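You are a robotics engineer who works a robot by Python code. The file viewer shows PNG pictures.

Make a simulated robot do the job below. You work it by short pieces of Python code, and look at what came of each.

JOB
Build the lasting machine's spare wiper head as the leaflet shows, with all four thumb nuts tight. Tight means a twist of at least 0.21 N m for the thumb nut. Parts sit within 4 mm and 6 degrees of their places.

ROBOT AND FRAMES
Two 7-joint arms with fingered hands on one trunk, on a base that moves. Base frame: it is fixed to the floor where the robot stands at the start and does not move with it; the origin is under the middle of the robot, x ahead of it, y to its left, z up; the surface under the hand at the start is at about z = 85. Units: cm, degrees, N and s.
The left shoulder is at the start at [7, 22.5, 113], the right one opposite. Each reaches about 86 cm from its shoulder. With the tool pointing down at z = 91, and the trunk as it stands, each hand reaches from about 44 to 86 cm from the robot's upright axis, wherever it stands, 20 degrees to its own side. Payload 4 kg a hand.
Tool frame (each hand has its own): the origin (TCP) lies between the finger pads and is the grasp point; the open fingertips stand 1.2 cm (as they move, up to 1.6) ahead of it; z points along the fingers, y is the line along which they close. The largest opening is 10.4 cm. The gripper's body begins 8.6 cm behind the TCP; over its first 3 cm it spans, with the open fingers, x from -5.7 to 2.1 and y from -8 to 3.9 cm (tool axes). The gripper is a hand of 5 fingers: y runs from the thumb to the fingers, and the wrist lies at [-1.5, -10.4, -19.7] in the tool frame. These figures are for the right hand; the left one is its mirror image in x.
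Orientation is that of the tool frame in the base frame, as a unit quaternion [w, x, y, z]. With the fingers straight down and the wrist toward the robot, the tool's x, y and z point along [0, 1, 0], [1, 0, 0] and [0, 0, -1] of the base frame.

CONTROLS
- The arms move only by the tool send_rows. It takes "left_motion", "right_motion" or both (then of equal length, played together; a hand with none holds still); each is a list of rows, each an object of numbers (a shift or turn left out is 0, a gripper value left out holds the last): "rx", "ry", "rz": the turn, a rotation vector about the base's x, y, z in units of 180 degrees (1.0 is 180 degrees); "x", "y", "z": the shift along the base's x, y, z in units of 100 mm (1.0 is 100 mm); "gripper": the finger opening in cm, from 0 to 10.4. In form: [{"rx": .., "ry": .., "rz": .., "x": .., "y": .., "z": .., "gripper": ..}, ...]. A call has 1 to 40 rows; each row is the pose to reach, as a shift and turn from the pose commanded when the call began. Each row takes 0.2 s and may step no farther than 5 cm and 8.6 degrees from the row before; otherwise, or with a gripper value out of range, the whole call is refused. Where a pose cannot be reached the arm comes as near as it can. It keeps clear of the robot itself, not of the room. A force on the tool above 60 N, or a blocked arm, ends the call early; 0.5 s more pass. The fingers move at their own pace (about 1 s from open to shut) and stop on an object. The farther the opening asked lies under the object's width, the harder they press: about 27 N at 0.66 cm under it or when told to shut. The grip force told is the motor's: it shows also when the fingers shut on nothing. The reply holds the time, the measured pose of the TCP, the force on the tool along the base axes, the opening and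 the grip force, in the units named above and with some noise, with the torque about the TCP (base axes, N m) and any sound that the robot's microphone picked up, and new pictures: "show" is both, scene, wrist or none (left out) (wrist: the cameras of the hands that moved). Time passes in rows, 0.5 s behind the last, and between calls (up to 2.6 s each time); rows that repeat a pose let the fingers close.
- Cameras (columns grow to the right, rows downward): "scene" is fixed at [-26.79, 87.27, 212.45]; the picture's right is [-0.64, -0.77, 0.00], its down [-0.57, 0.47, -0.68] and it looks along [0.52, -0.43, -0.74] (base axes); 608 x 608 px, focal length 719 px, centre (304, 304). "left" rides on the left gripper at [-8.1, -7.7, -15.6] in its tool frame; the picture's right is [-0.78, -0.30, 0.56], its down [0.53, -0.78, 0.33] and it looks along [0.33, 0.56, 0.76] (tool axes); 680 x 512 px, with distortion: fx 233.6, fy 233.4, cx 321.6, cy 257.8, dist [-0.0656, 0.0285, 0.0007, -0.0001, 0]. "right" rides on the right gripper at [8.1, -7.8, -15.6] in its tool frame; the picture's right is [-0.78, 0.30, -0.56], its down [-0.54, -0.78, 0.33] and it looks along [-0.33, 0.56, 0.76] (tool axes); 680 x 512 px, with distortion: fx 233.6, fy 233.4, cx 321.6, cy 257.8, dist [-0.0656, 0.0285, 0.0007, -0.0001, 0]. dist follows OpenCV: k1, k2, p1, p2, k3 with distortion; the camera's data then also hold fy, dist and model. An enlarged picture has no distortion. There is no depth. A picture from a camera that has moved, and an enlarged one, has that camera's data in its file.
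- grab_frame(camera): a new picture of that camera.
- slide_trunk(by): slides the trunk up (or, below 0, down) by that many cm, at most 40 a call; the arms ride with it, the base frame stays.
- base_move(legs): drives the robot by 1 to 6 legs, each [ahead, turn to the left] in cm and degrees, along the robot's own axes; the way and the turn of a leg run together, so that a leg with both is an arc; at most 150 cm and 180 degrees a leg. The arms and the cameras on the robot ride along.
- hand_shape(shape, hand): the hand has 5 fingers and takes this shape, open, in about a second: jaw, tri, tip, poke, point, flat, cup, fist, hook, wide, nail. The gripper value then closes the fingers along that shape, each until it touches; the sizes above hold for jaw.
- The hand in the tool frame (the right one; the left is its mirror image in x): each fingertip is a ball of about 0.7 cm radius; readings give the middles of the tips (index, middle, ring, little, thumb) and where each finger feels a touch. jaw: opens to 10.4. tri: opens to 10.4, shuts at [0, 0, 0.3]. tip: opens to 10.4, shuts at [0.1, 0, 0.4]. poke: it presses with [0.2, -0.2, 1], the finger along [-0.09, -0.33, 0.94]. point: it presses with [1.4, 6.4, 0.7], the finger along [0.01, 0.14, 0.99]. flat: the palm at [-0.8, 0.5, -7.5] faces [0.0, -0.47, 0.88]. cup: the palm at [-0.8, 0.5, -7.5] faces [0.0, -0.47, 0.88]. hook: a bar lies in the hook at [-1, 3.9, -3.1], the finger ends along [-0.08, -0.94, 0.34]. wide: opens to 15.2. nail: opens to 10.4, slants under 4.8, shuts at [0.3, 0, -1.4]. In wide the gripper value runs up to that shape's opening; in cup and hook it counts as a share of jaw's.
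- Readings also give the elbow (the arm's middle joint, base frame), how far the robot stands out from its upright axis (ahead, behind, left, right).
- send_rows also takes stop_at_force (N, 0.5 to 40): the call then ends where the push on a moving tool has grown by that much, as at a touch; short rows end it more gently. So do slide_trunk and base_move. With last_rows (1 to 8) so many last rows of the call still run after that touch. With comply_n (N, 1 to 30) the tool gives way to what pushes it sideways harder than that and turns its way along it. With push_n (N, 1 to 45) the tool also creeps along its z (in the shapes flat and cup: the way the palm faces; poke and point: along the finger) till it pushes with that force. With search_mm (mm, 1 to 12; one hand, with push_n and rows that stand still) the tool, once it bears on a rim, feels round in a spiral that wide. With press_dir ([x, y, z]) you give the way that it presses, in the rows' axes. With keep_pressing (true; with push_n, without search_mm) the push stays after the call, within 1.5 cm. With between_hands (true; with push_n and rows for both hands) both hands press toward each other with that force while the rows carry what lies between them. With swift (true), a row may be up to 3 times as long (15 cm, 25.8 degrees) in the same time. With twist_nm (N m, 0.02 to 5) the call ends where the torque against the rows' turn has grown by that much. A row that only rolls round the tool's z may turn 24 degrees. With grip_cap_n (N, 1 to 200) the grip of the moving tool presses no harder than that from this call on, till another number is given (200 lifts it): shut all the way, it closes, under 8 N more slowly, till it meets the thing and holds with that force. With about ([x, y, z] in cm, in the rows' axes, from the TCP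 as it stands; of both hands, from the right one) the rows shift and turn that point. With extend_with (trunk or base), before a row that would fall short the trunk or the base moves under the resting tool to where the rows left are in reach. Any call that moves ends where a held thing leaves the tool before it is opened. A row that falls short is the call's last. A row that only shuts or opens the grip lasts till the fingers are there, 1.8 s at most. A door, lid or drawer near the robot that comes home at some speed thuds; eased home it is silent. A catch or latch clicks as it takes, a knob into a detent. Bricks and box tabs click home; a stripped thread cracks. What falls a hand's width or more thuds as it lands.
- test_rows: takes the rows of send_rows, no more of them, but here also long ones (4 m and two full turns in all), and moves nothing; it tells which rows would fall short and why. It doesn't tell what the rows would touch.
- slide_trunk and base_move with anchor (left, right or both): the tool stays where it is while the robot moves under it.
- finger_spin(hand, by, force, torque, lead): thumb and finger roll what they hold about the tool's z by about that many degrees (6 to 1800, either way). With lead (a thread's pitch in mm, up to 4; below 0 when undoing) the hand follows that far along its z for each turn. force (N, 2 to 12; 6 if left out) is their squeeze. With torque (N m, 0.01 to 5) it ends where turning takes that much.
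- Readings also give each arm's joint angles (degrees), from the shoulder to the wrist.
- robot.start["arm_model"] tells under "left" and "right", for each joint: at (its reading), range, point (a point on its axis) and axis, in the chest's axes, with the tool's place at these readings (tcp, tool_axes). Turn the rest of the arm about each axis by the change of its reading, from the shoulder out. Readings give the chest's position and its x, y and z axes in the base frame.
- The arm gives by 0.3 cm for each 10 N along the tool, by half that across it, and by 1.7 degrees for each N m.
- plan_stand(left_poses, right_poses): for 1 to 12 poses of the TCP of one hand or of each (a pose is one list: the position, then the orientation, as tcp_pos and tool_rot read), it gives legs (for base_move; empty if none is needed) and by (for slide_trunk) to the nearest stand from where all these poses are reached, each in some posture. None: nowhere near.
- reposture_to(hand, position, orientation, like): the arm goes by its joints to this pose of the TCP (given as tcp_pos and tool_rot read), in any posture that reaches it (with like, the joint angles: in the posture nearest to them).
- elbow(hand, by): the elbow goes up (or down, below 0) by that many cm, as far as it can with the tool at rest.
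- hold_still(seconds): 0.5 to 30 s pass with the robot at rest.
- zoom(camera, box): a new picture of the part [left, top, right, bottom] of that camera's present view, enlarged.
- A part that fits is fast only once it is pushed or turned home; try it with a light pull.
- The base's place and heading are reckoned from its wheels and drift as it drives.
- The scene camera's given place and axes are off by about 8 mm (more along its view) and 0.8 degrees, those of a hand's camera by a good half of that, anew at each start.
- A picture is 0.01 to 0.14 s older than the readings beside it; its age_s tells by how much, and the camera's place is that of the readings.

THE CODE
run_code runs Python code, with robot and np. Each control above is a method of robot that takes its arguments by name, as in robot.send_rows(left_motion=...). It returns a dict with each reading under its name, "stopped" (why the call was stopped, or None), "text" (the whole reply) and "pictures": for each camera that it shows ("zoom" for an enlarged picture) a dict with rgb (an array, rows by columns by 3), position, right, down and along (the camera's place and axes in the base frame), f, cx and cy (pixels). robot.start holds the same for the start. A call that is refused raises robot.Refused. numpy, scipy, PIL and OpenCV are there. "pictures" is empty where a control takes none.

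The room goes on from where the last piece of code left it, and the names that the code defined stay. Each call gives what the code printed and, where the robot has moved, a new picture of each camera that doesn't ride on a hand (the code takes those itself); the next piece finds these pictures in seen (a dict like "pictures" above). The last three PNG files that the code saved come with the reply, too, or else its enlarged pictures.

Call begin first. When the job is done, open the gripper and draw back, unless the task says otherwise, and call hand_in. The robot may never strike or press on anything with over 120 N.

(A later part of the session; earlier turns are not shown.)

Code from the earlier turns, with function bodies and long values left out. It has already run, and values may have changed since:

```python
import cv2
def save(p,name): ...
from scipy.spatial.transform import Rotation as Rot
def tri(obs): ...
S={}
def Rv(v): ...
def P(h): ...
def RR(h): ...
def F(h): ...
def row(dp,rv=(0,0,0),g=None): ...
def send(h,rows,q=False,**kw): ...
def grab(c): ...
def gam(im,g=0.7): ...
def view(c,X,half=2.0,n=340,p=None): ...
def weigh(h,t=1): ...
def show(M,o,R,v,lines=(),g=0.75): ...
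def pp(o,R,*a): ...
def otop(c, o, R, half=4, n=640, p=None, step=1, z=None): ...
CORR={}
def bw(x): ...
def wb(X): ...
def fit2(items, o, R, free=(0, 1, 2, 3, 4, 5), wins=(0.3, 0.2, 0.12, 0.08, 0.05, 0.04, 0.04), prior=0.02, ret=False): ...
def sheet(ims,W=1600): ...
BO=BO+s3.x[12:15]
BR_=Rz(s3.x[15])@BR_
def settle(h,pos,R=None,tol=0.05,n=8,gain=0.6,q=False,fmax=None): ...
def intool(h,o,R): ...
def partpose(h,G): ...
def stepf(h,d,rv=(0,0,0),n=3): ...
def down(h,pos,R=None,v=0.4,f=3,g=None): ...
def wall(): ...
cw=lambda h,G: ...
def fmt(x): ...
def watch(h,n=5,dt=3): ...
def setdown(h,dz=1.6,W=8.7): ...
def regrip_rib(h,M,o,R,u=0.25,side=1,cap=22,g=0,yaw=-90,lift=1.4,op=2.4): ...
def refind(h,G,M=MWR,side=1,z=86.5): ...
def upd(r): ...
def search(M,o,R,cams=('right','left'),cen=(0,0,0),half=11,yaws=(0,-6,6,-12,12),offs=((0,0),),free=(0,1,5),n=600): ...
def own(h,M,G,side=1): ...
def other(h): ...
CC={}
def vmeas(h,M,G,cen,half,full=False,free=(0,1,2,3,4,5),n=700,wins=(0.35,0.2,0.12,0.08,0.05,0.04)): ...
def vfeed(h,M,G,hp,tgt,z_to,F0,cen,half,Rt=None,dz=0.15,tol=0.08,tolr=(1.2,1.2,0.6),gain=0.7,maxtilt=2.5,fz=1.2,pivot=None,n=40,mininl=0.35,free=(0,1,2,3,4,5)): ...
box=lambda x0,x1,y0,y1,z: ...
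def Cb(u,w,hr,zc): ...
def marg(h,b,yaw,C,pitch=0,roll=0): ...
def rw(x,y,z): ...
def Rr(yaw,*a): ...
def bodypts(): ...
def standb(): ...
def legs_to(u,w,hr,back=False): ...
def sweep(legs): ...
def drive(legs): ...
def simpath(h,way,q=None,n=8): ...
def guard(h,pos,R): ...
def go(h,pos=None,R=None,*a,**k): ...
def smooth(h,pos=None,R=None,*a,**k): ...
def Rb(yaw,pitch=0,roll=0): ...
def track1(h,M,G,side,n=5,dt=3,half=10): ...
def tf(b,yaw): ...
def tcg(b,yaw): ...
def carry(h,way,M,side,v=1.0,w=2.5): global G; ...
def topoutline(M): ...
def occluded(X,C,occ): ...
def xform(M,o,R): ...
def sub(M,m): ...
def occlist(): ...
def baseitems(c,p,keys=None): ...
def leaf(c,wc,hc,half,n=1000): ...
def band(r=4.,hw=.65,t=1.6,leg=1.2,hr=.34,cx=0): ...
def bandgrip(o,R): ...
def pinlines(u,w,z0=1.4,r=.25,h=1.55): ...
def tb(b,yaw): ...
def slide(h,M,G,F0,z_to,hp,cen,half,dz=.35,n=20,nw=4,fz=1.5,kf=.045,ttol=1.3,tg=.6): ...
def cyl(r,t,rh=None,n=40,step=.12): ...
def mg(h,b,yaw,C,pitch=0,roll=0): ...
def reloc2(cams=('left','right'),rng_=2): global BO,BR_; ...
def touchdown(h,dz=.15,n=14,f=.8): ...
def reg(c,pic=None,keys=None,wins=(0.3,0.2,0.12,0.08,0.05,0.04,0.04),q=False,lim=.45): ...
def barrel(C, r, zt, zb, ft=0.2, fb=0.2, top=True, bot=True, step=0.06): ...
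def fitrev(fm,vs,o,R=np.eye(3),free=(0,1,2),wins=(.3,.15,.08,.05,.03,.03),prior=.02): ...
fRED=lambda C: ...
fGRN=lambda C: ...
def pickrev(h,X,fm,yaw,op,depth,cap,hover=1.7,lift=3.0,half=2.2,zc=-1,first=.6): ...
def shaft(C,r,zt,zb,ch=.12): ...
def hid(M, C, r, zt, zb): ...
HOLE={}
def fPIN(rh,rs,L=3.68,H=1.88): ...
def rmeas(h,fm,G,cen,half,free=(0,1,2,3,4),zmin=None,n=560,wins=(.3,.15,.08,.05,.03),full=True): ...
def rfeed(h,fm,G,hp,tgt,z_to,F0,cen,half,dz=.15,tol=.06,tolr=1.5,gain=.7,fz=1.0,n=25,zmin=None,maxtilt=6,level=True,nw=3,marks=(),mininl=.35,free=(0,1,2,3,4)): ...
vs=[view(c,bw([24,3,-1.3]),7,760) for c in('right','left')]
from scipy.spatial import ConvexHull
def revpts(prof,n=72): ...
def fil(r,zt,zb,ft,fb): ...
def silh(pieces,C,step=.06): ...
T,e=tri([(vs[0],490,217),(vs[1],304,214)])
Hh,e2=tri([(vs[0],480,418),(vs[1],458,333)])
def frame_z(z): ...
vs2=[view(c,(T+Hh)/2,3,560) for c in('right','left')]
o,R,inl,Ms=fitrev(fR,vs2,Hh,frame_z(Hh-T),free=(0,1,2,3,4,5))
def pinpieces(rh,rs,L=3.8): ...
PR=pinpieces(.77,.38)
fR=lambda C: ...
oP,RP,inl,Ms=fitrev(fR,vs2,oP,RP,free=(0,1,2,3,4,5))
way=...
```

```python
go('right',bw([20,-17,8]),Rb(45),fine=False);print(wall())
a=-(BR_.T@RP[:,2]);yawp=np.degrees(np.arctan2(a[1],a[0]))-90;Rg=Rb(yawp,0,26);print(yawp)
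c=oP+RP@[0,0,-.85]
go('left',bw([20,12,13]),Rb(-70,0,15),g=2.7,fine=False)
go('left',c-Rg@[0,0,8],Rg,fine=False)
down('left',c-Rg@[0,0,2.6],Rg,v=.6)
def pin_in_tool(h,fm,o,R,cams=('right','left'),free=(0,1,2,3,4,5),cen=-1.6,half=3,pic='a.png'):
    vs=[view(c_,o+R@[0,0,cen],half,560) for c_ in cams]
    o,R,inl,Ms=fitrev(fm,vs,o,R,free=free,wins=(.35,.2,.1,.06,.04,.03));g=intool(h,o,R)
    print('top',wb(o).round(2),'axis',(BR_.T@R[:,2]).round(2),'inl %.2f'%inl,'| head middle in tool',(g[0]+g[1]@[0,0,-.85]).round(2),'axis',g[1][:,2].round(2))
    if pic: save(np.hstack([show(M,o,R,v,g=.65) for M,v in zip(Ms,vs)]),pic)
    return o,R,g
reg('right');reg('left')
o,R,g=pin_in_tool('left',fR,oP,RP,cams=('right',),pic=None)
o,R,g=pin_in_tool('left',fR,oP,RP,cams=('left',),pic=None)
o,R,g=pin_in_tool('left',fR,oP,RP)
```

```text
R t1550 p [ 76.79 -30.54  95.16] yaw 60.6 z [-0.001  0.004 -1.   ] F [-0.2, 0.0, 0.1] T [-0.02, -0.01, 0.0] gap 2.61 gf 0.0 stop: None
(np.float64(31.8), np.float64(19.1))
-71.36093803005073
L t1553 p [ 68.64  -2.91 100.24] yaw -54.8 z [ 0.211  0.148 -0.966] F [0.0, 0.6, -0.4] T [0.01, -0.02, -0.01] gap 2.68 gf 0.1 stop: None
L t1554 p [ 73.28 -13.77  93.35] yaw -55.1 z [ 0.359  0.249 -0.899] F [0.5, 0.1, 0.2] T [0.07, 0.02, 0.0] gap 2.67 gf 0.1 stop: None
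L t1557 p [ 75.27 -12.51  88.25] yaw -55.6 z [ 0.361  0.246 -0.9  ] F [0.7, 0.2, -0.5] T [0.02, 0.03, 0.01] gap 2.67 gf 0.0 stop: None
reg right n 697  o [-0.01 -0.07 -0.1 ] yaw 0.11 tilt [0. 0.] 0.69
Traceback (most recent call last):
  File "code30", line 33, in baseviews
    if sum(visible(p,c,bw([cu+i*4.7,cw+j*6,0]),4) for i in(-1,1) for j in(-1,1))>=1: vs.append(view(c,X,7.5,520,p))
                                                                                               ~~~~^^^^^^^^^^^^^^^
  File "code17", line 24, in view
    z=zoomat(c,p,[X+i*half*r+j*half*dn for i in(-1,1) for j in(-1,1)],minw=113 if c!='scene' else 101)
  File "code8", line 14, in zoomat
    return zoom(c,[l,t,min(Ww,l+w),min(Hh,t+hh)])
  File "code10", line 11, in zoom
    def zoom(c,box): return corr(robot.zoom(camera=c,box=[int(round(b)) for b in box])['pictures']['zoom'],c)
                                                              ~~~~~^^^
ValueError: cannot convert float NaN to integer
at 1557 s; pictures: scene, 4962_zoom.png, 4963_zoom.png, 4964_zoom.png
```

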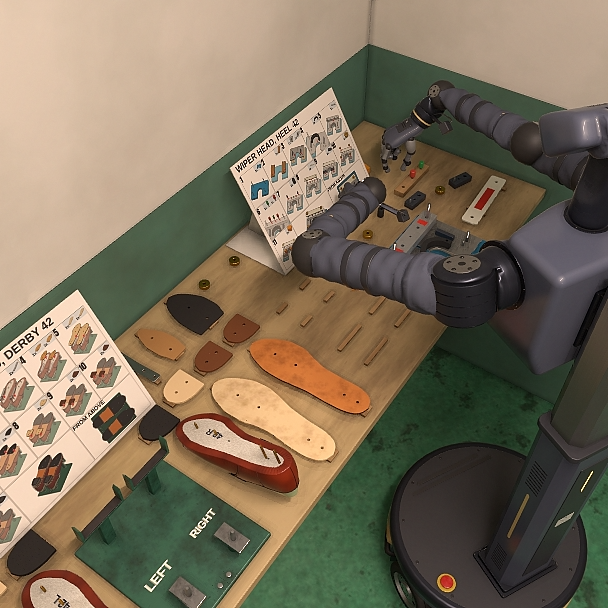

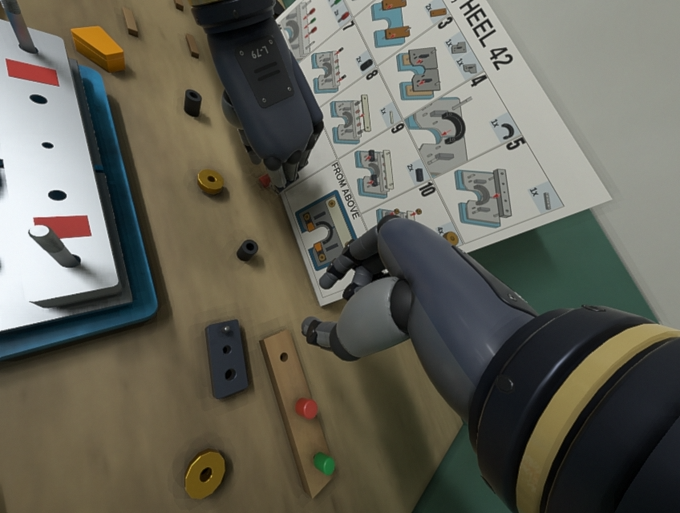

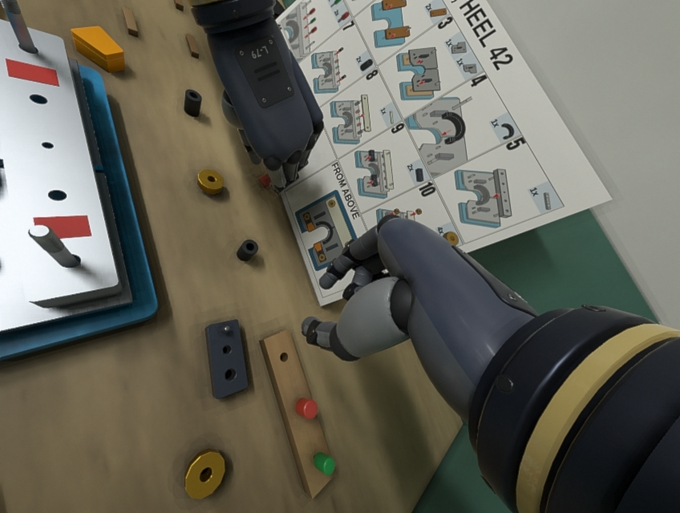

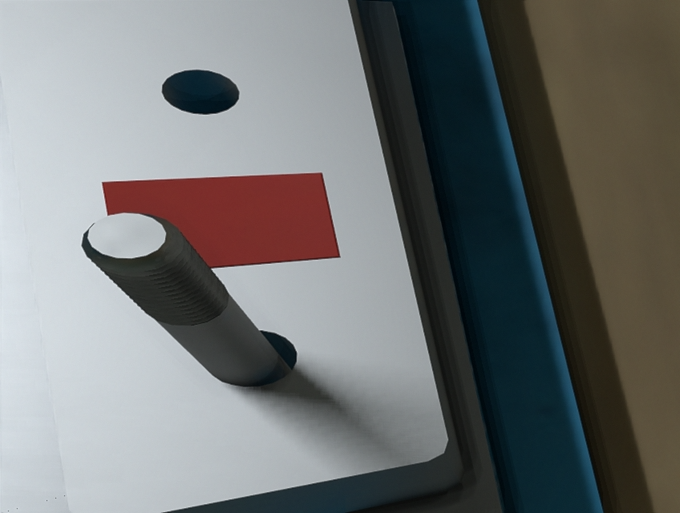

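```python
def reg(c,pic=None,keys=None,wins=(0.3,0.2,0.12,0.08,0.05,0.04,0.04),q=False,lim=.45):
    CORR.pop(c,None);p=grab(c)
    try: it=baseitems(c,p,keys);o,R,inl,ob=fit2(it,BO,BR_,free=(0,1,2,5),wins=wins,ret=True)
    except Exception as e: print('reg',c,'no view');CORR[c]=(np.eye(3),np.zeros(3));return p
    n=sum(len(x[1]) for x in ob)
    bad=n<150 or np.abs(wb(o)).max()>lim
    if not q or bad: print('reg',c,'n',n,'IGNORED' if bad else '',end=' ');pp(wb(o),BR_.T@R,round(inl,2))
    if pic: save(sheet([show(M,o,R,v) for M,v in it],1560),pic)
    A_=BR_@R.T;CORR[c]=(np.eye(3),np.zeros(3)) if bad else (A_,BO-A_@o);return grab(c)
CORR.pop('left',None)
o,R,g=pin_in_tool('left',fR,oP,RP,cams=('left',),free=(0,1,2,3,4,5),pic=None)
o,R,g=pin_in_tool('left',fR,oP,RP,cams=('left',),free=(0,1))
```

```text
top [23.63  1.   -1.06] axis [-0.88 -0.28 -0.38] inl 0.80 | head middle in tool [-0.1  -0.12  1.98] axis [-1.   -0.02 -0.07]
top [24.16  0.88 -1.44] axis [-0.86 -0.29 -0.41] inl 0.76 | head middle in tool [0.15 0.15 2.49] axis [-1.    0.   -0.03]
at 1557 s; pictures: a.png
```

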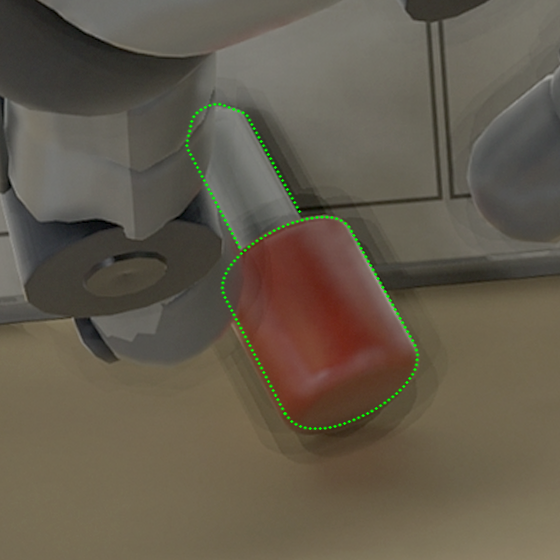

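```python
PR=pinpieces(.79,.38);fR=lambda C:silh(PR,C)
oP,RP,g=pin_in_tool('left',fR,o,R,cams=('left',),free=(0,1),pic=None)
c=oP+RP@[0,0,-.85]
down('left',c-Rg@[0,0,1.2],Rg,v=.3,f=2)
settle('left',c-Rg@[0,0,1.2],Rg,tol=.07,n=4,gain=.8,q=True)
down('left',c-Rg@[0,0,.4],Rg,v=.2,f=2)
oP,RP,g=pin_in_tool('left',fR,oP,RP,cams=('left',),free=(0,1),pic=None)
vv=[view(c_,c,3,560) for c_ in('left','right')]
save(np.hstack([show(fR(RP.T@(v['position']-oP)),oP,RP,v,g=.6) for v in vv]),'a.png');print(S['left_fingertips'],S.get('left_touch'))
```

```text
top [24.13  0.91 -1.44] axis [-0.86 -0.29 -0.41] inl 0.80 | head middle in tool [0.13 0.11 2.48] axis [-1.    0.   -0.03]
L t1558 p [ 75.92 -12.18  87.24] yaw -55.7 z [ 0.364  0.249 -0.898] F [1.1, 0.0, 0.3] T [0.0, -0.01, 0.0] gap 2.67 gf 0.0 stop: None
L t1559 p [ 76.15 -11.98  86.38] yaw -55.6 z [ 0.365  0.252 -0.897] F [0.6, -0.1, 0.9] T [0.01, -0.02, 0.0] gap 2.67 gf 0.0 stop: None
top [23.95  0.98 -1.44] axis [-0.86 -0.29 -0.41] inl 0.69 | head middle in tool [-0.11 -0.07  0.29] axis [-1.    0.   -0.03]
[[-0.03, 1.94, 0.38], [0.81, -0.36, -4.68], [2.46, -0.69, -5.4], [3.7, -0.82, -6.05], [-0.01, -2.01, 0.35]] None
at 1559 s; pictures: scene, a.png
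```

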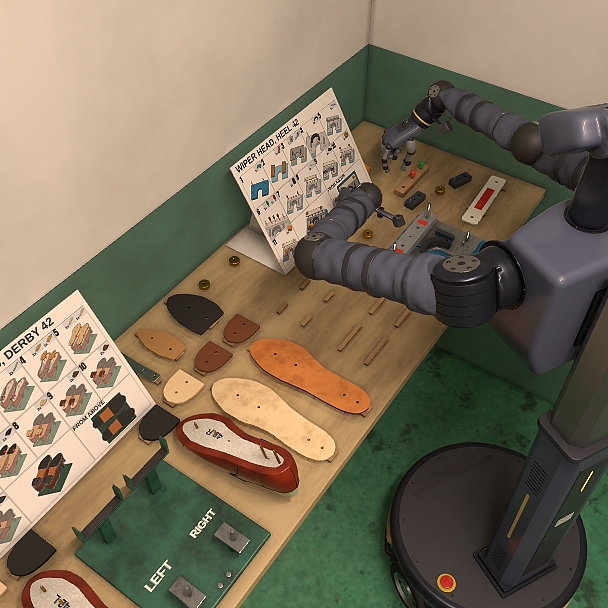

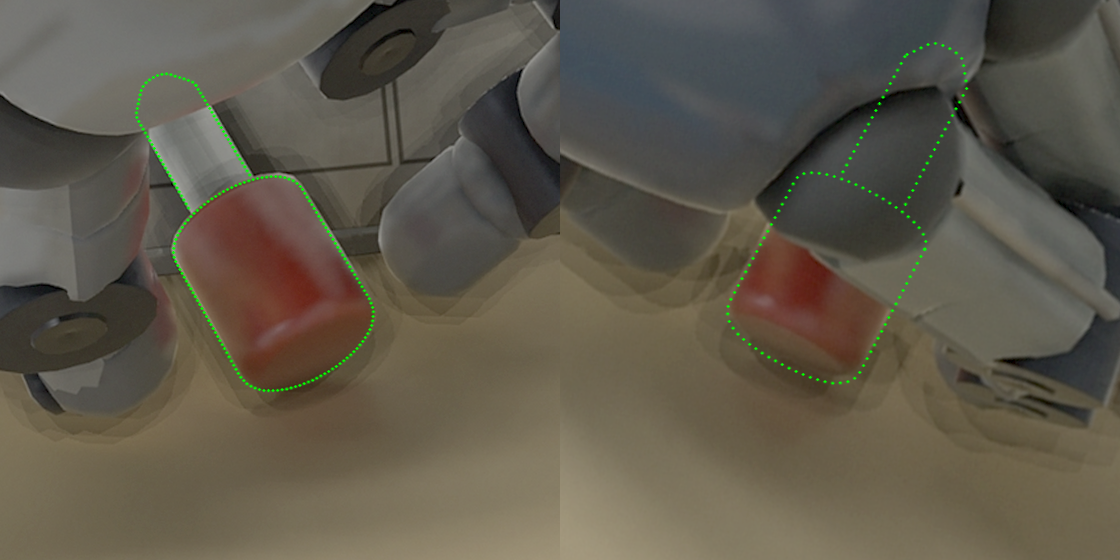

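```python
def touches(h,n=3):
    T=[];Fg=[]
    for i in range(n):
        r=upd(robot.hold_still(seconds=.5));T.append([x if x is not None else [np.nan]*3 for x in r.get(h+'_touch') or [None]*5]);Fg.append(r[h+'_fingertips'])
    T=np.mean(T,0);Fg=np.mean(Fg,0)
    print('gap',r[h+'_finger_gap'],'gf',r[h+'_gripper_force'],' '.join('[%d] touch %s normal %s'%(k,T[k].round(2),((T[k]-Fg[k])/np.linalg.norm(T[k]-Fg[k])).round(2)) for k in range(5) if not np.isnan(T[k,0])));return T,Fg
send('left',[row([0,0,0],g=0)]*2,grip_cap_n=4,q=True)
T,Fg=touches('left')
G=intool('left',oP,RP)
d=BR_@np.array([-.5,0,1.])
send('left',[row(d*i/5) for i in range(1,6)],q=True)
T,Fg=touches('left')
o,R,G=pin_in_tool('left',fR,*partpose('left',G),cams=('left',),free=(0,1,3,4,5))
```

```text
gap 1.25 gf 3.8 [0] touch [-0.05  0.81  0.36] normal [ 0.11 -0.98 -0.13] [4] touch [-0.02 -0.78  0.27] normal [-0.01  0.99 -0.11]
gap 1.25 gf 3.9 [0] touch [-0.13  0.79  0.44] normal [-0.06 -1.    0.03] [4] touch [-0.02 -0.82  0.31] normal [-0.02  1.   -0.04]
top [23.82  0.92 -0.43] axis [-0.97 -0.19 -0.15] inl 0.67 | head middle in tool [0.23 0.2  0.73] axis [-0.95 -0.13 -0.3 ]
at 1565 s; pictures: scene, a.png
```

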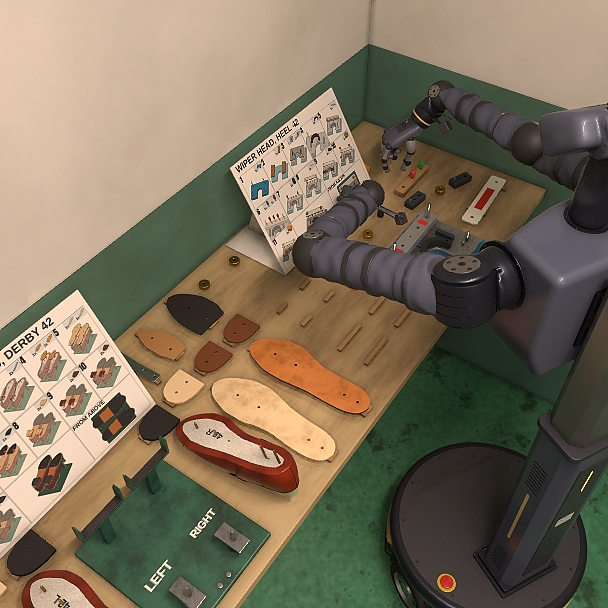

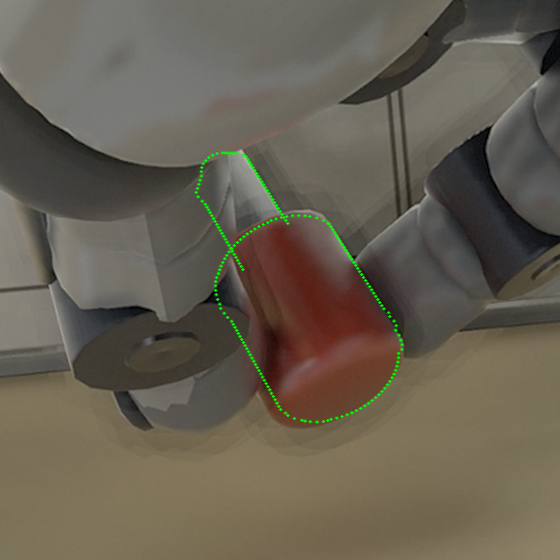

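```python
G=(np.array([-.1-.85,0,.33-.03]),frame_z(np.array([-1,0,-.03])))
smooth('left',bw([22,2.5,4]),v=1,q=True)
smooth('left',bw([22,20,4]),Rb(-70,0,12),v=1.5,q=True)
smooth('left',bw([27,31,2]),Rb(-70,0,0),v=1.5,q=True)
smooth('left',bw([27,31,-.3]),v=.6,q=True)
T,Fg=touches('left',2)
touchdown('left',dz=.1,f=.7)
o,R,G=pin_in_tool('left',fR,*partpose('left',G),cams=('left',),free=(0,1,5))
```

```text
gap 1.25 gf 3.7 [0] touch [-0.17  0.8   0.42] normal [-0.15 -0.99 -0.01] [4] touch [-0.02 -0.84  0.36] normal [-0.01  1.    0.07]
touch after 3 [ 0.7 -0.1  0.9] [26.92 31.02 -0.37]
top [25.83 30.62 -0.67] axis [-0.91 -0.4   0.03] inl 0.56 | head middle in tool [-0.31 -0.05  0.33] axis [-1.    0.07 -0.03]
at 1579 s; pictures: scene, a.png
```

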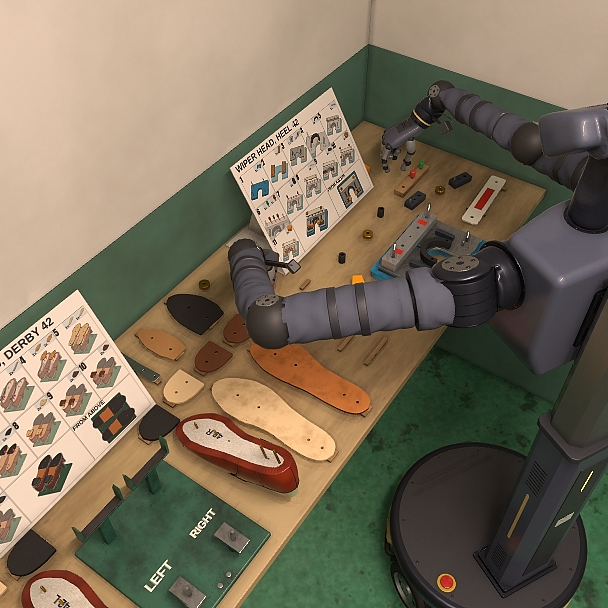

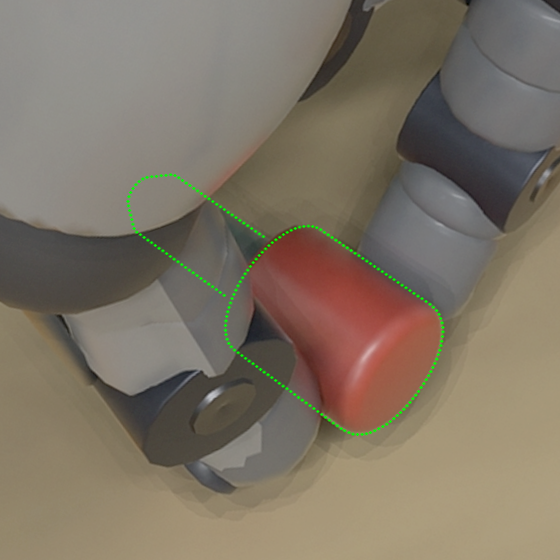

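```python
touchdown('left',dz=.12,f=1.4,n=8)
stepf('left',[0,0,.05])
send('left',[row([0,0,0],g=2.1)]*4,q=True);print(S['left_finger_gap'],S.get('left_touch'),wb(P('left')))
o,R=partpose('left',G);o[2]=bw([0,0,-1.22])[2]
upd(robot.hold_still(seconds=1))
o,R,G=pin_in_tool('left',fR,o,R,cams=('left',),free=(0,1,5))
```

```text
touch after 5 [ 0.2 -0.9  2.4] [26.94 31.01 -0.89]
2.14 [[-0.27, 1.96, 1.31], None, None, None, None] [26.95081118 30.99312159 -0.91144682]
top [25.8  30.75 -1.22] axis [-0.95 -0.3   0.04] inl 0.70 | head middle in tool [-0.24 -0.08  0.2 ] axis [-1.   -0.04 -0.03]
at 1587 s; pictures: scene, a.png
```

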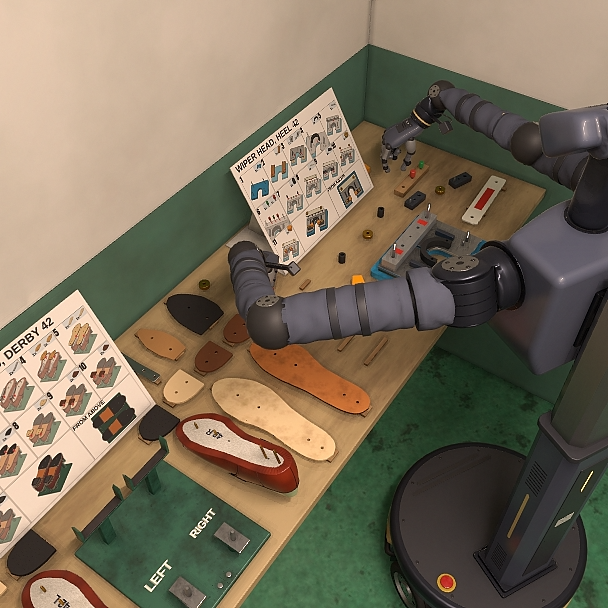

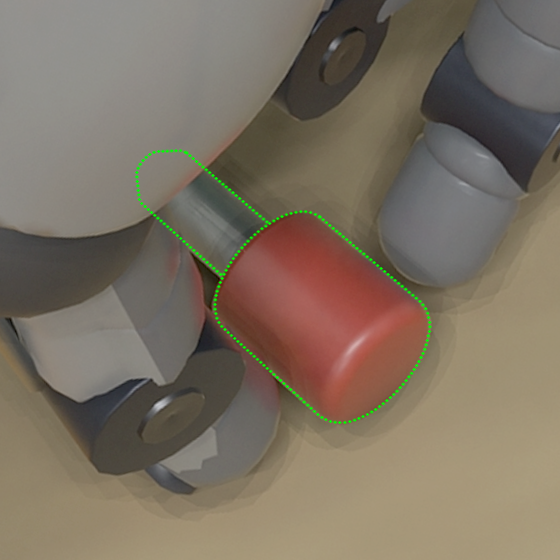

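```python
oP,RP=o,R
def lean(h,R1,piv=(0,0,.35),shift=(0,0,0),w=3,**kw):
    R0_=RR(h);p0=P(h);c=p0+R0_@np.array(piv);rv=np.degrees(Rot.from_matrix(R1@R0_.T).as_rotvec());n=int(np.clip(np.ceil(1.3*np.linalg.norm(rv)/w),3,40))
    rows=[]
    for i in range(1,n+1):
        t=i/n;t=3*t*t-2*t**3;rows.append(row(c+Rv(rv*t)@(p0-c)-p0+np.array(shift)*t,rv*t))
    t=robot.test_rows(**{h+'_motion':rows})
    if not t['text'].startswith('every'): print('NOT MOVED:',t['text'][:400]);raise RuntimeError('reach')
    r=send(h,rows,q=True,**kw)
    if r['stopped']: print(r['stopped']);raise RuntimeError('stopped')
send('left',[row([0,0,.2],g=2.5),row([0,0,.4],g=2.5),row([0,0,.4],g=2.5)],q=True)
a=-(BR_.T@RP[:,2]);yawp=np.degrees(np.arctan2(a[1],a[0]))-90;print(yawp)
lean('left',Rb(yawp,0,46),w=2.5)
print(F('left'),S.get('left_touch'),S['left_joint angles'],wb(P('left')+RR('left')@[0,0,.35]),wb(grab('left')['position']))
oP,RP,G=pin_in_tool('left',fR,oP,RP,cams=('left',),free=(0,1,5))
```

```text
-72.39604977962654
[-0.2 -0.3  0.2] None [49.6, 71.0, -83.6, 109.8, -1.0, -38.4, 29.1] [26.78185658 30.91372734 -0.97613245] [ 7.34582612 33.74348127  4.57174482]
top [25.44 30.87 -1.22] axis [-0.96 -0.28  0.04] inl 0.83 | head middle in tool [-0.5  -0.34  0.23] axis [-0.67 -0.03 -0.74]
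at 1593 s; pictures: scene, a.png
```

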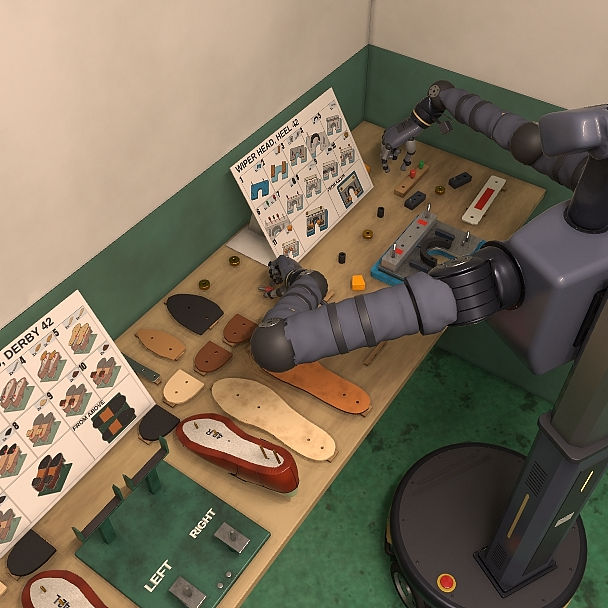

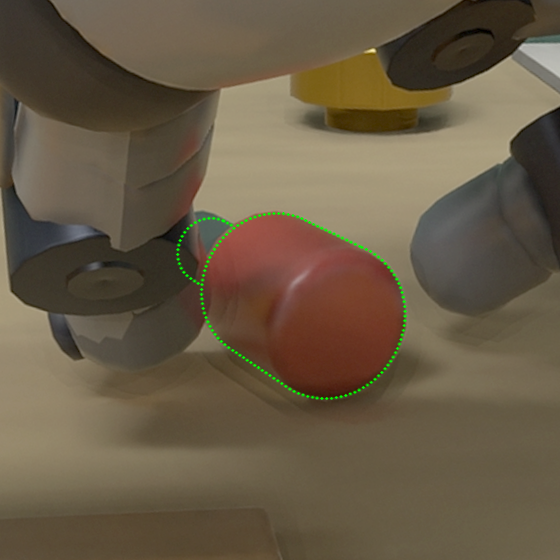

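```python
stepf('left',BR_@[-.25,0,0])
touchdown('left',dz=.1,f=1.2,n=6);print(S.get('left_touch'))
send('left',[row([0,0,0],g=0)]*2,grip_cap_n=4,q=True)
T,Fg=touches('left')
send('left',[row([0,0,.2*i]) for i in range(1,6)],q=True)
T,Fg=touches('left')
ax=RR('left').T@RP[:,2];G=(np.array([0,0,.35])+ax*.8,frame_z(ax));print(ax)
o,R,G=pin_in_tool('left',fR,*partpose('left',G),cams=('left',),free=(1,2,5))
```

```text
touch after 4 [-0.3 -0.3  1.3] [26.25 30.97 -1.11]
[None, None, None, None, [-0.26, -2.4, 1.14]]
gap 0.96 gf 2.4 [0] touch [-0.1   1.03  0.67] normal [-0.3  -0.74  0.6 ] [4] touch [ 0.   -0.79  0.41] normal [0.14 0.94 0.32]
gap 0.98 gf 2.7 [0] touch [-0.04  0.83  0.38] normal [ 0.2  -0.96  0.17] [4] touch [-0.08 -0.64  0.31] normal [-0.11  0.99  0.01]
[-0.67179408 -0.02954727 -0.74014841]
top [25.84 30.77 -0.38] axis [-0.96 -0.27  0.04] inl 0.70 | head middle in tool [ 0.09 -0.02  0.35] axis [-0.67 -0.04 -0.74]
at 1603 s; pictures: scene, a.png
```

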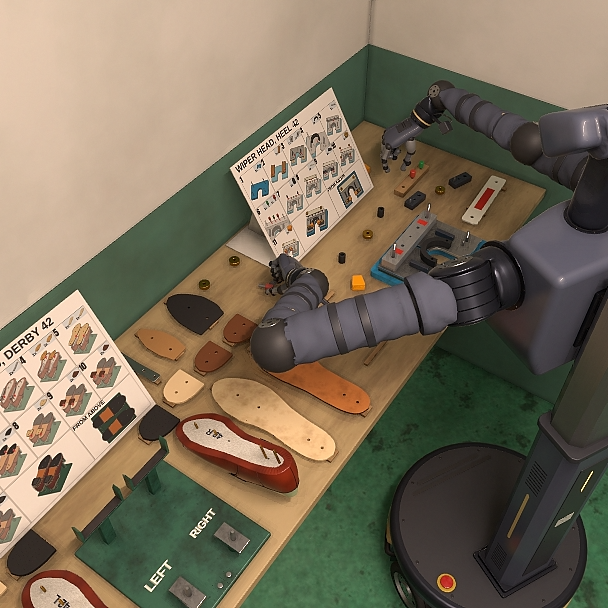

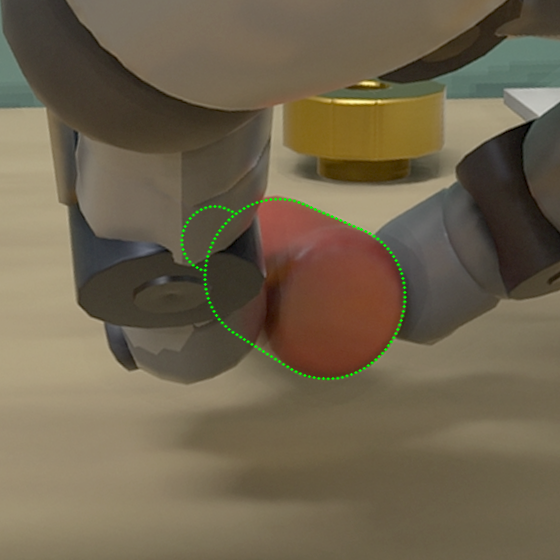

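```python
go('right',bw([8,-19,6]),Rb(60),fine=False);print(wall())
way=[(bw([26,31,3]),RR('left')),(bw([24,31,3]),Rb(-35,0,25)),(bw([20,29,4]),Rb(-5,0,0)),(bw([18,24,7]),Rb(0,0,-42)),(bw([16,8,13]),Rb(0,0,-42)),(bw([5.8,-3.9,13]),Rb(0,0,-42)),(bw([5.8,-3.9,5.5]),Rb(0,0,-42))]
for r,w_ in zip(simpath('left',way,n=14),way): print(wb(w_[0]).round(1),r[1:])
way2=[(bw([26,31,3]),RR('left')),(bw([21,24,4]),Rb(-35,0,25)),(bw([19,20,6]),Rb(0,0,0)),(bw([18,14,10]),Rb(0,0,-20)),(bw([14,4,13]),Rb(0,0,-42)),(bw([5.8,-3.9,13]),Rb(0,0,-42)),(bw([5.8,-3.9,5.5]),Rb(0,0,-42))]
for r,w_ in zip(simpath('left',way2,n=14),way2): print(wb(w_[0]).round(1),r[1:])
```

```text
R t1605 p [ 65.34 -35.99  93.01] yaw 76.1 z [ 0.008 -0.003 -1.   ] F [-0.3, 0.3, 0.3] T [0.02, 0.03, 0.0] gap 2.61 gf 0.0 stop: None
(np.float64(19.2), np.float64(15.8))
[26. 31.  3.] (np.float64(0.0), 29, 115, array([ 54.,  74., -83., 115.,   6., -41.,  24.]))
[24. 31.  3.] (np.float64(0.0), 28, 115, array([ 56.,  66., -76., 114.,  26., -69.,  46.]))
[20. 29.  4.] (np.float64(0.0), 24, 115, array([ 52.,  68., -69., 120.,  34., -76.,  80.]))
[18. 24.  7.] (np.float64(0.0), 20, 115, array([ 36.,  79., -62., 124.,  19., -35., 119.]))
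[16.  8. 13.] (np.float64(0.0), 19, 110, array([ 52.,  50., -63., 122.,  25., -66., 113.]))
[ 5.8 -3.9 13. ] (np.float64(0.0), 22, 105, array([ 54.,  24., -70., 118.,  12., -86., 121.]))
[ 5.8 -3.9  5.5] (np.float64(0.0), 26, 103, array([ 48.,  25., -75., 113.,   4., -77., 124.]))
[26. 31.  3.] (np.float64(0.0), 29, 115, array([ 54.,  74., -83., 115.,   6., -41.,  24.]))
[21. 24.  4.] (np.float64(0.0), 26, 112, array([ 57.,  55., -75., 116.,  24., -82.,  48.]))
[19. 20.  6.] (np.float64(0.0), 21, 110, array([ 53.,  49., -63., 115.,  30., -94.,  84.]))
[18. 14. 10.] (np.float64(0.0), 21, 109, array([ 50.,  48., -56., 119.,  31., -84.,  93.]))
[14.  4. 13.] (np.float64(0.0), 24, 105, array([ 45.,  38., -55., 120.,  20., -74., 108.]))
[ 5.8 -3.9 13. ] (np.float64(0.0), 24, 102, array([ 47.,  21., -63., 118.,   9., -88., 113.]))
[ 5.8 -3.9  5.5] (np.float64(0.0), 26, 100, array([ 40.,  22., -67., 113.,   1., -78., 117.]))
at 1605 s; pictures: scene
```

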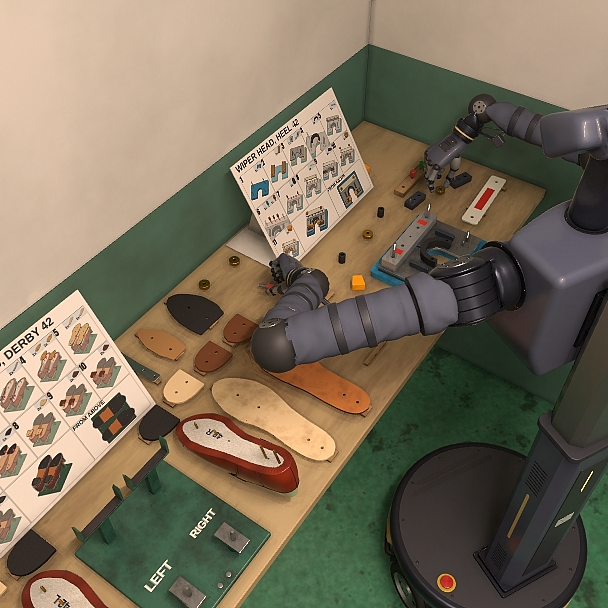

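```python
for p_,R_ in way[:4]:
    smooth('left',p_,R_,v=1.3,w=4,q=True);print(S['left_finger_gap'],S['left_gripper_force'],fmt(S.get('left_touch')))
T,Fg=touches('left',2)
assert S['left_finger_gap']>.8
for p_,R_ in way[4:6]:
    smooth('left',p_,R_,v=1.8,w=4,q=True);print(S['left_finger_gap'],S['left_gripper_force'],fmt(S.get('left_touch')))
smooth('left',bw([5.8,-3.9,9]),v=1.2,q=True)
CC.clear();G,inl,vs,Ms=rmeas('left',fR,G,[0,0,-2.2],3.2,free=(0,1,2,3,4),wins=(.5,.3,.15,.08,.05,.03));o,R=partpose('left',G);pp(wb(o),BR_.T@R,inl);print(wb(o+R@[0,0,-3.8]))
save(np.hstack([show(M,o,R,v,g=.6) for M,v in zip(Ms,vs)]),'a.png')
```

```text
0.99 3.4 (-0.14 0.96 0.53) - - - (-0.03 -0.72 0.22)
0.9 2.9 (-0.12 0.89 0.47) - - - (0.07 -0.71 0.32)
0.9 3.2 (-0.13 0.93 0.46) - - - (-0.02 -0.63 0.33)
1.0 3.1 (-0.10 0.81 0.48) - - - (0.02 -0.61 0.32)
gap 1.0 gf 2.8 [0] touch [-0.08  0.85  0.48] normal [ 0.05 -1.    0.01] [4] touch [ 0.   -0.72  0.34] normal [0.   1.   0.04]
0.94 2.6 (-0.13 0.88 0.53) - - - (0.01 -0.72 0.26)
0.94 3.0 (-0.06 0.90 0.54) - - - (-0.03 -0.70 0.29)
o [ 5.79 -4.11  9.51] yaw -94.43 tilt [ 2.71 -1.95] 0.8
[ 5.6099843  -3.98241282  5.7158524 ]
at 1625 s; pictures: scene, a.png
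```

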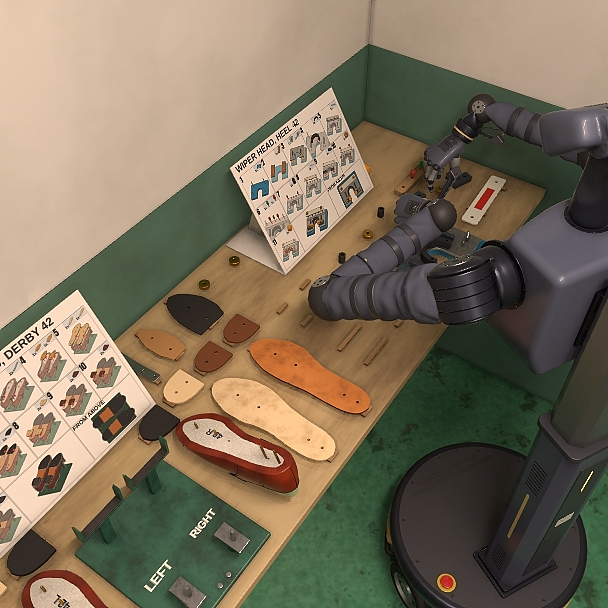

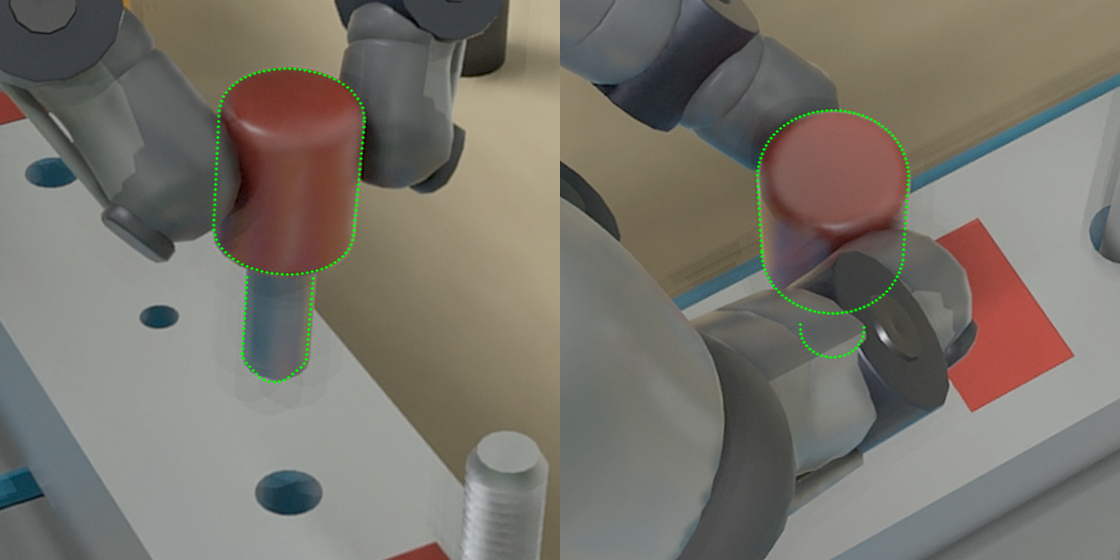

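```python
F0=weigh('left',.6)
res,G=rfeed('left',fR,G,[0,0,-3.8],HOLE['R'],3.85,F0,[0,0,-2.4],3.0,dz=.6,tolr=2.0,tol=.07,fz=1.2)
```

```text
mean F [0.05, -0.43, -0.35] T [-0.02, 0.01, 0.02] gap 0.94 touch [[-0.12, 0.93, 0.48], None, None, None, [-0.15, -0.69, 0.36]]
(-0.24 -0.07 z5.74 t2.6,-1.6 i0.82|0.0 0.0 0.0) (-0.01 0.00 z5.75 t0.5,-0.6 i0.78|0.2 0.8 0.3) (0.02 -0.08 z5.14 t0.6,-0.6 i0.82|0.3 0.5 0.8) (-0.02 0.00 z5.11 t0.5,-0.6 i0.80|0.1 0.4 0.0) (-0.01 -0.01 z4.55 t0.3,-0.5 i0.83|0.3 0.2 0.2) (-0.02 -0.03 z3.91 t0.3,-0.1 i0.82|0.7 0.3 0.2) (-0.01 -0.02 z3.92 t0.4,-0.1 i0.81|0.3 0.3 0.2) (0.05 -0.04 z3.82 t-1.5,-0.1 i0.78|-0.0 0.6 0.1) 
 done
at 1631 s; pictures: scene, a.png
```

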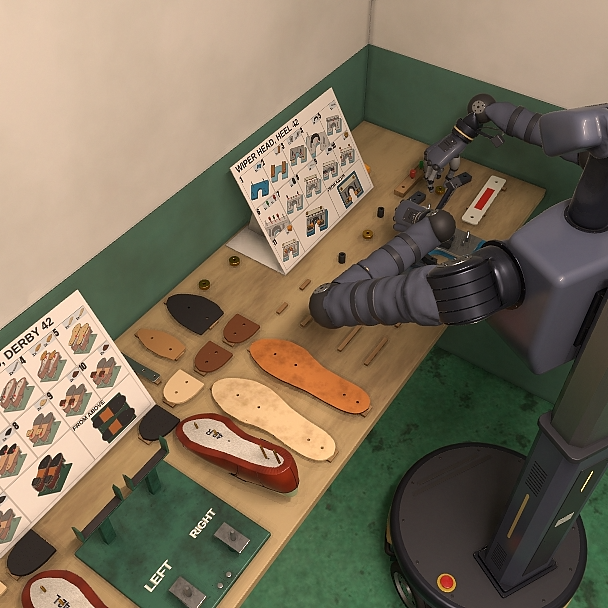

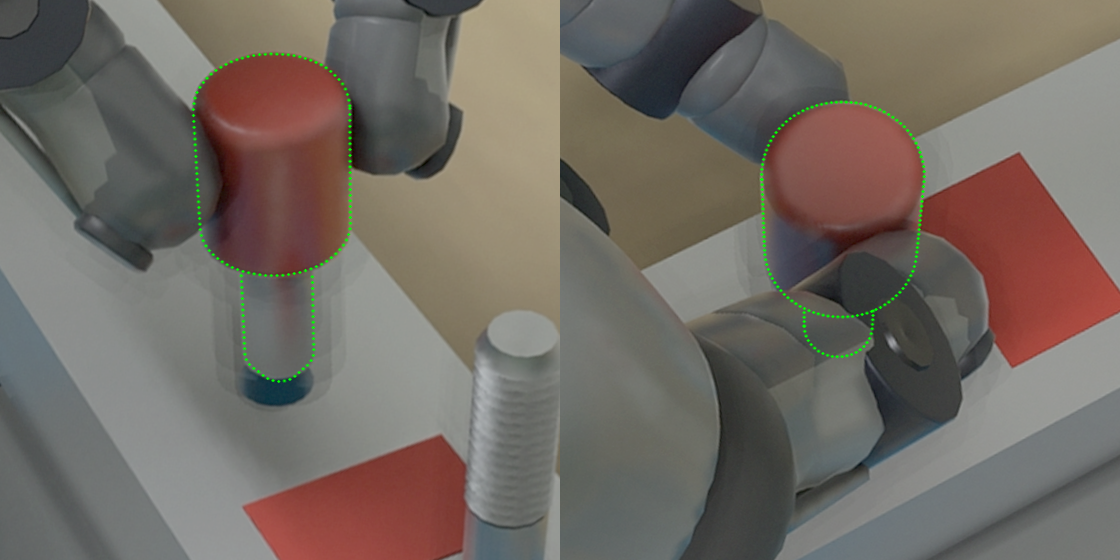

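```python
F0=weigh('left',1)
res,G=rfeed('left',fR,G,[0,0,-3.8],HOLE['R'],2.3,F0,[0,0,-2.0],3.0,dz=.2,level=False,tol=.08,fz=1.2,zmin=3.75,n=16,maxtilt=7)
```

```text
mean F [-0.08, -0.02, 0.08] T [-0.01, 0.02, 0.03] gap 0.97 touch [[-0.1, 0.77, 0.37], None, None, None, [-0.08, -0.79, 0.28]]
(0.04 -0.02 z3.80 t-1.6,-0.1 i0.81|0.0 0.0 0.0) (-0.02 -0.00 z3.69 t-1.1,0.6 i0.77|-0.1 0.2 -0.0) (-0.00 0.03 z3.41 t-0.3,-0.3 i0.82|0.4 -0.6 -0.0) (0.01 0.01 z3.17 t0.2,0.0 i0.84|-0.0 -0.0 -0.4) (-0.02 -0.01 z3.02 t0.8,-0.1 i0.85|0.2 0.2 0.9) (-0.02 -0.01 z2.92 t0.6,-0.1 i0.84|-0.3 -0.1 1.9) 
 touch
at 1635 s; pictures: scene, a.png
```

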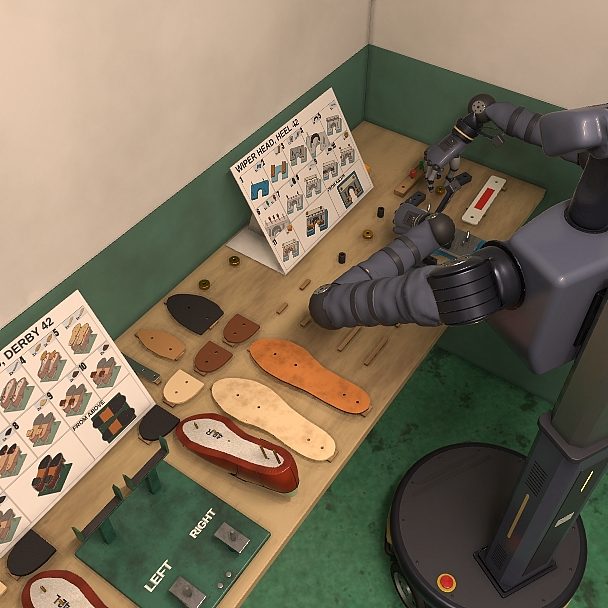

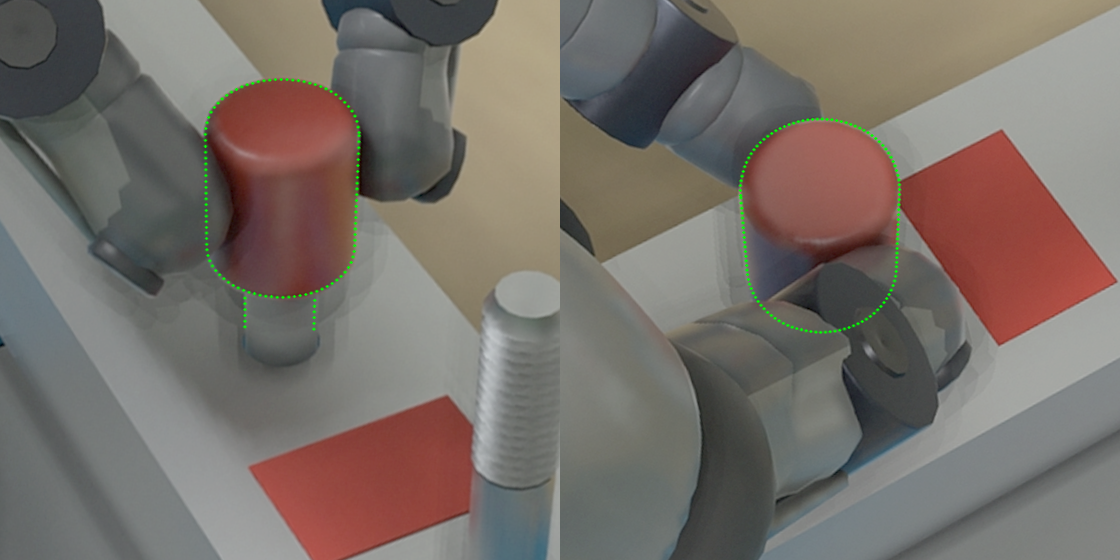

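```python
weigh('left',1)
v=view('right',bw([5.75,3,7]),10,800);v2=view('scene',bw([5.75,3,7]),16,800);save(np.hstack([gam(v['rgb'],.6),gam(v2['rgb'])]),'a.png')
print(RR('left').T@(bw([5.75,8.75,8.18])-P('left')))
```

```text
mean F [-0.23, 0.21, 2.42] T [-0.04, -0.01, 0.03] gap 0.71 touch [[-0.05, 0.76, 0.47], None, None, None, [0.04, -0.76, 0.34]]
[  7.7529657    0.17002236 -10.14309275]
at 1636 s; pictures: scene, a.png
```

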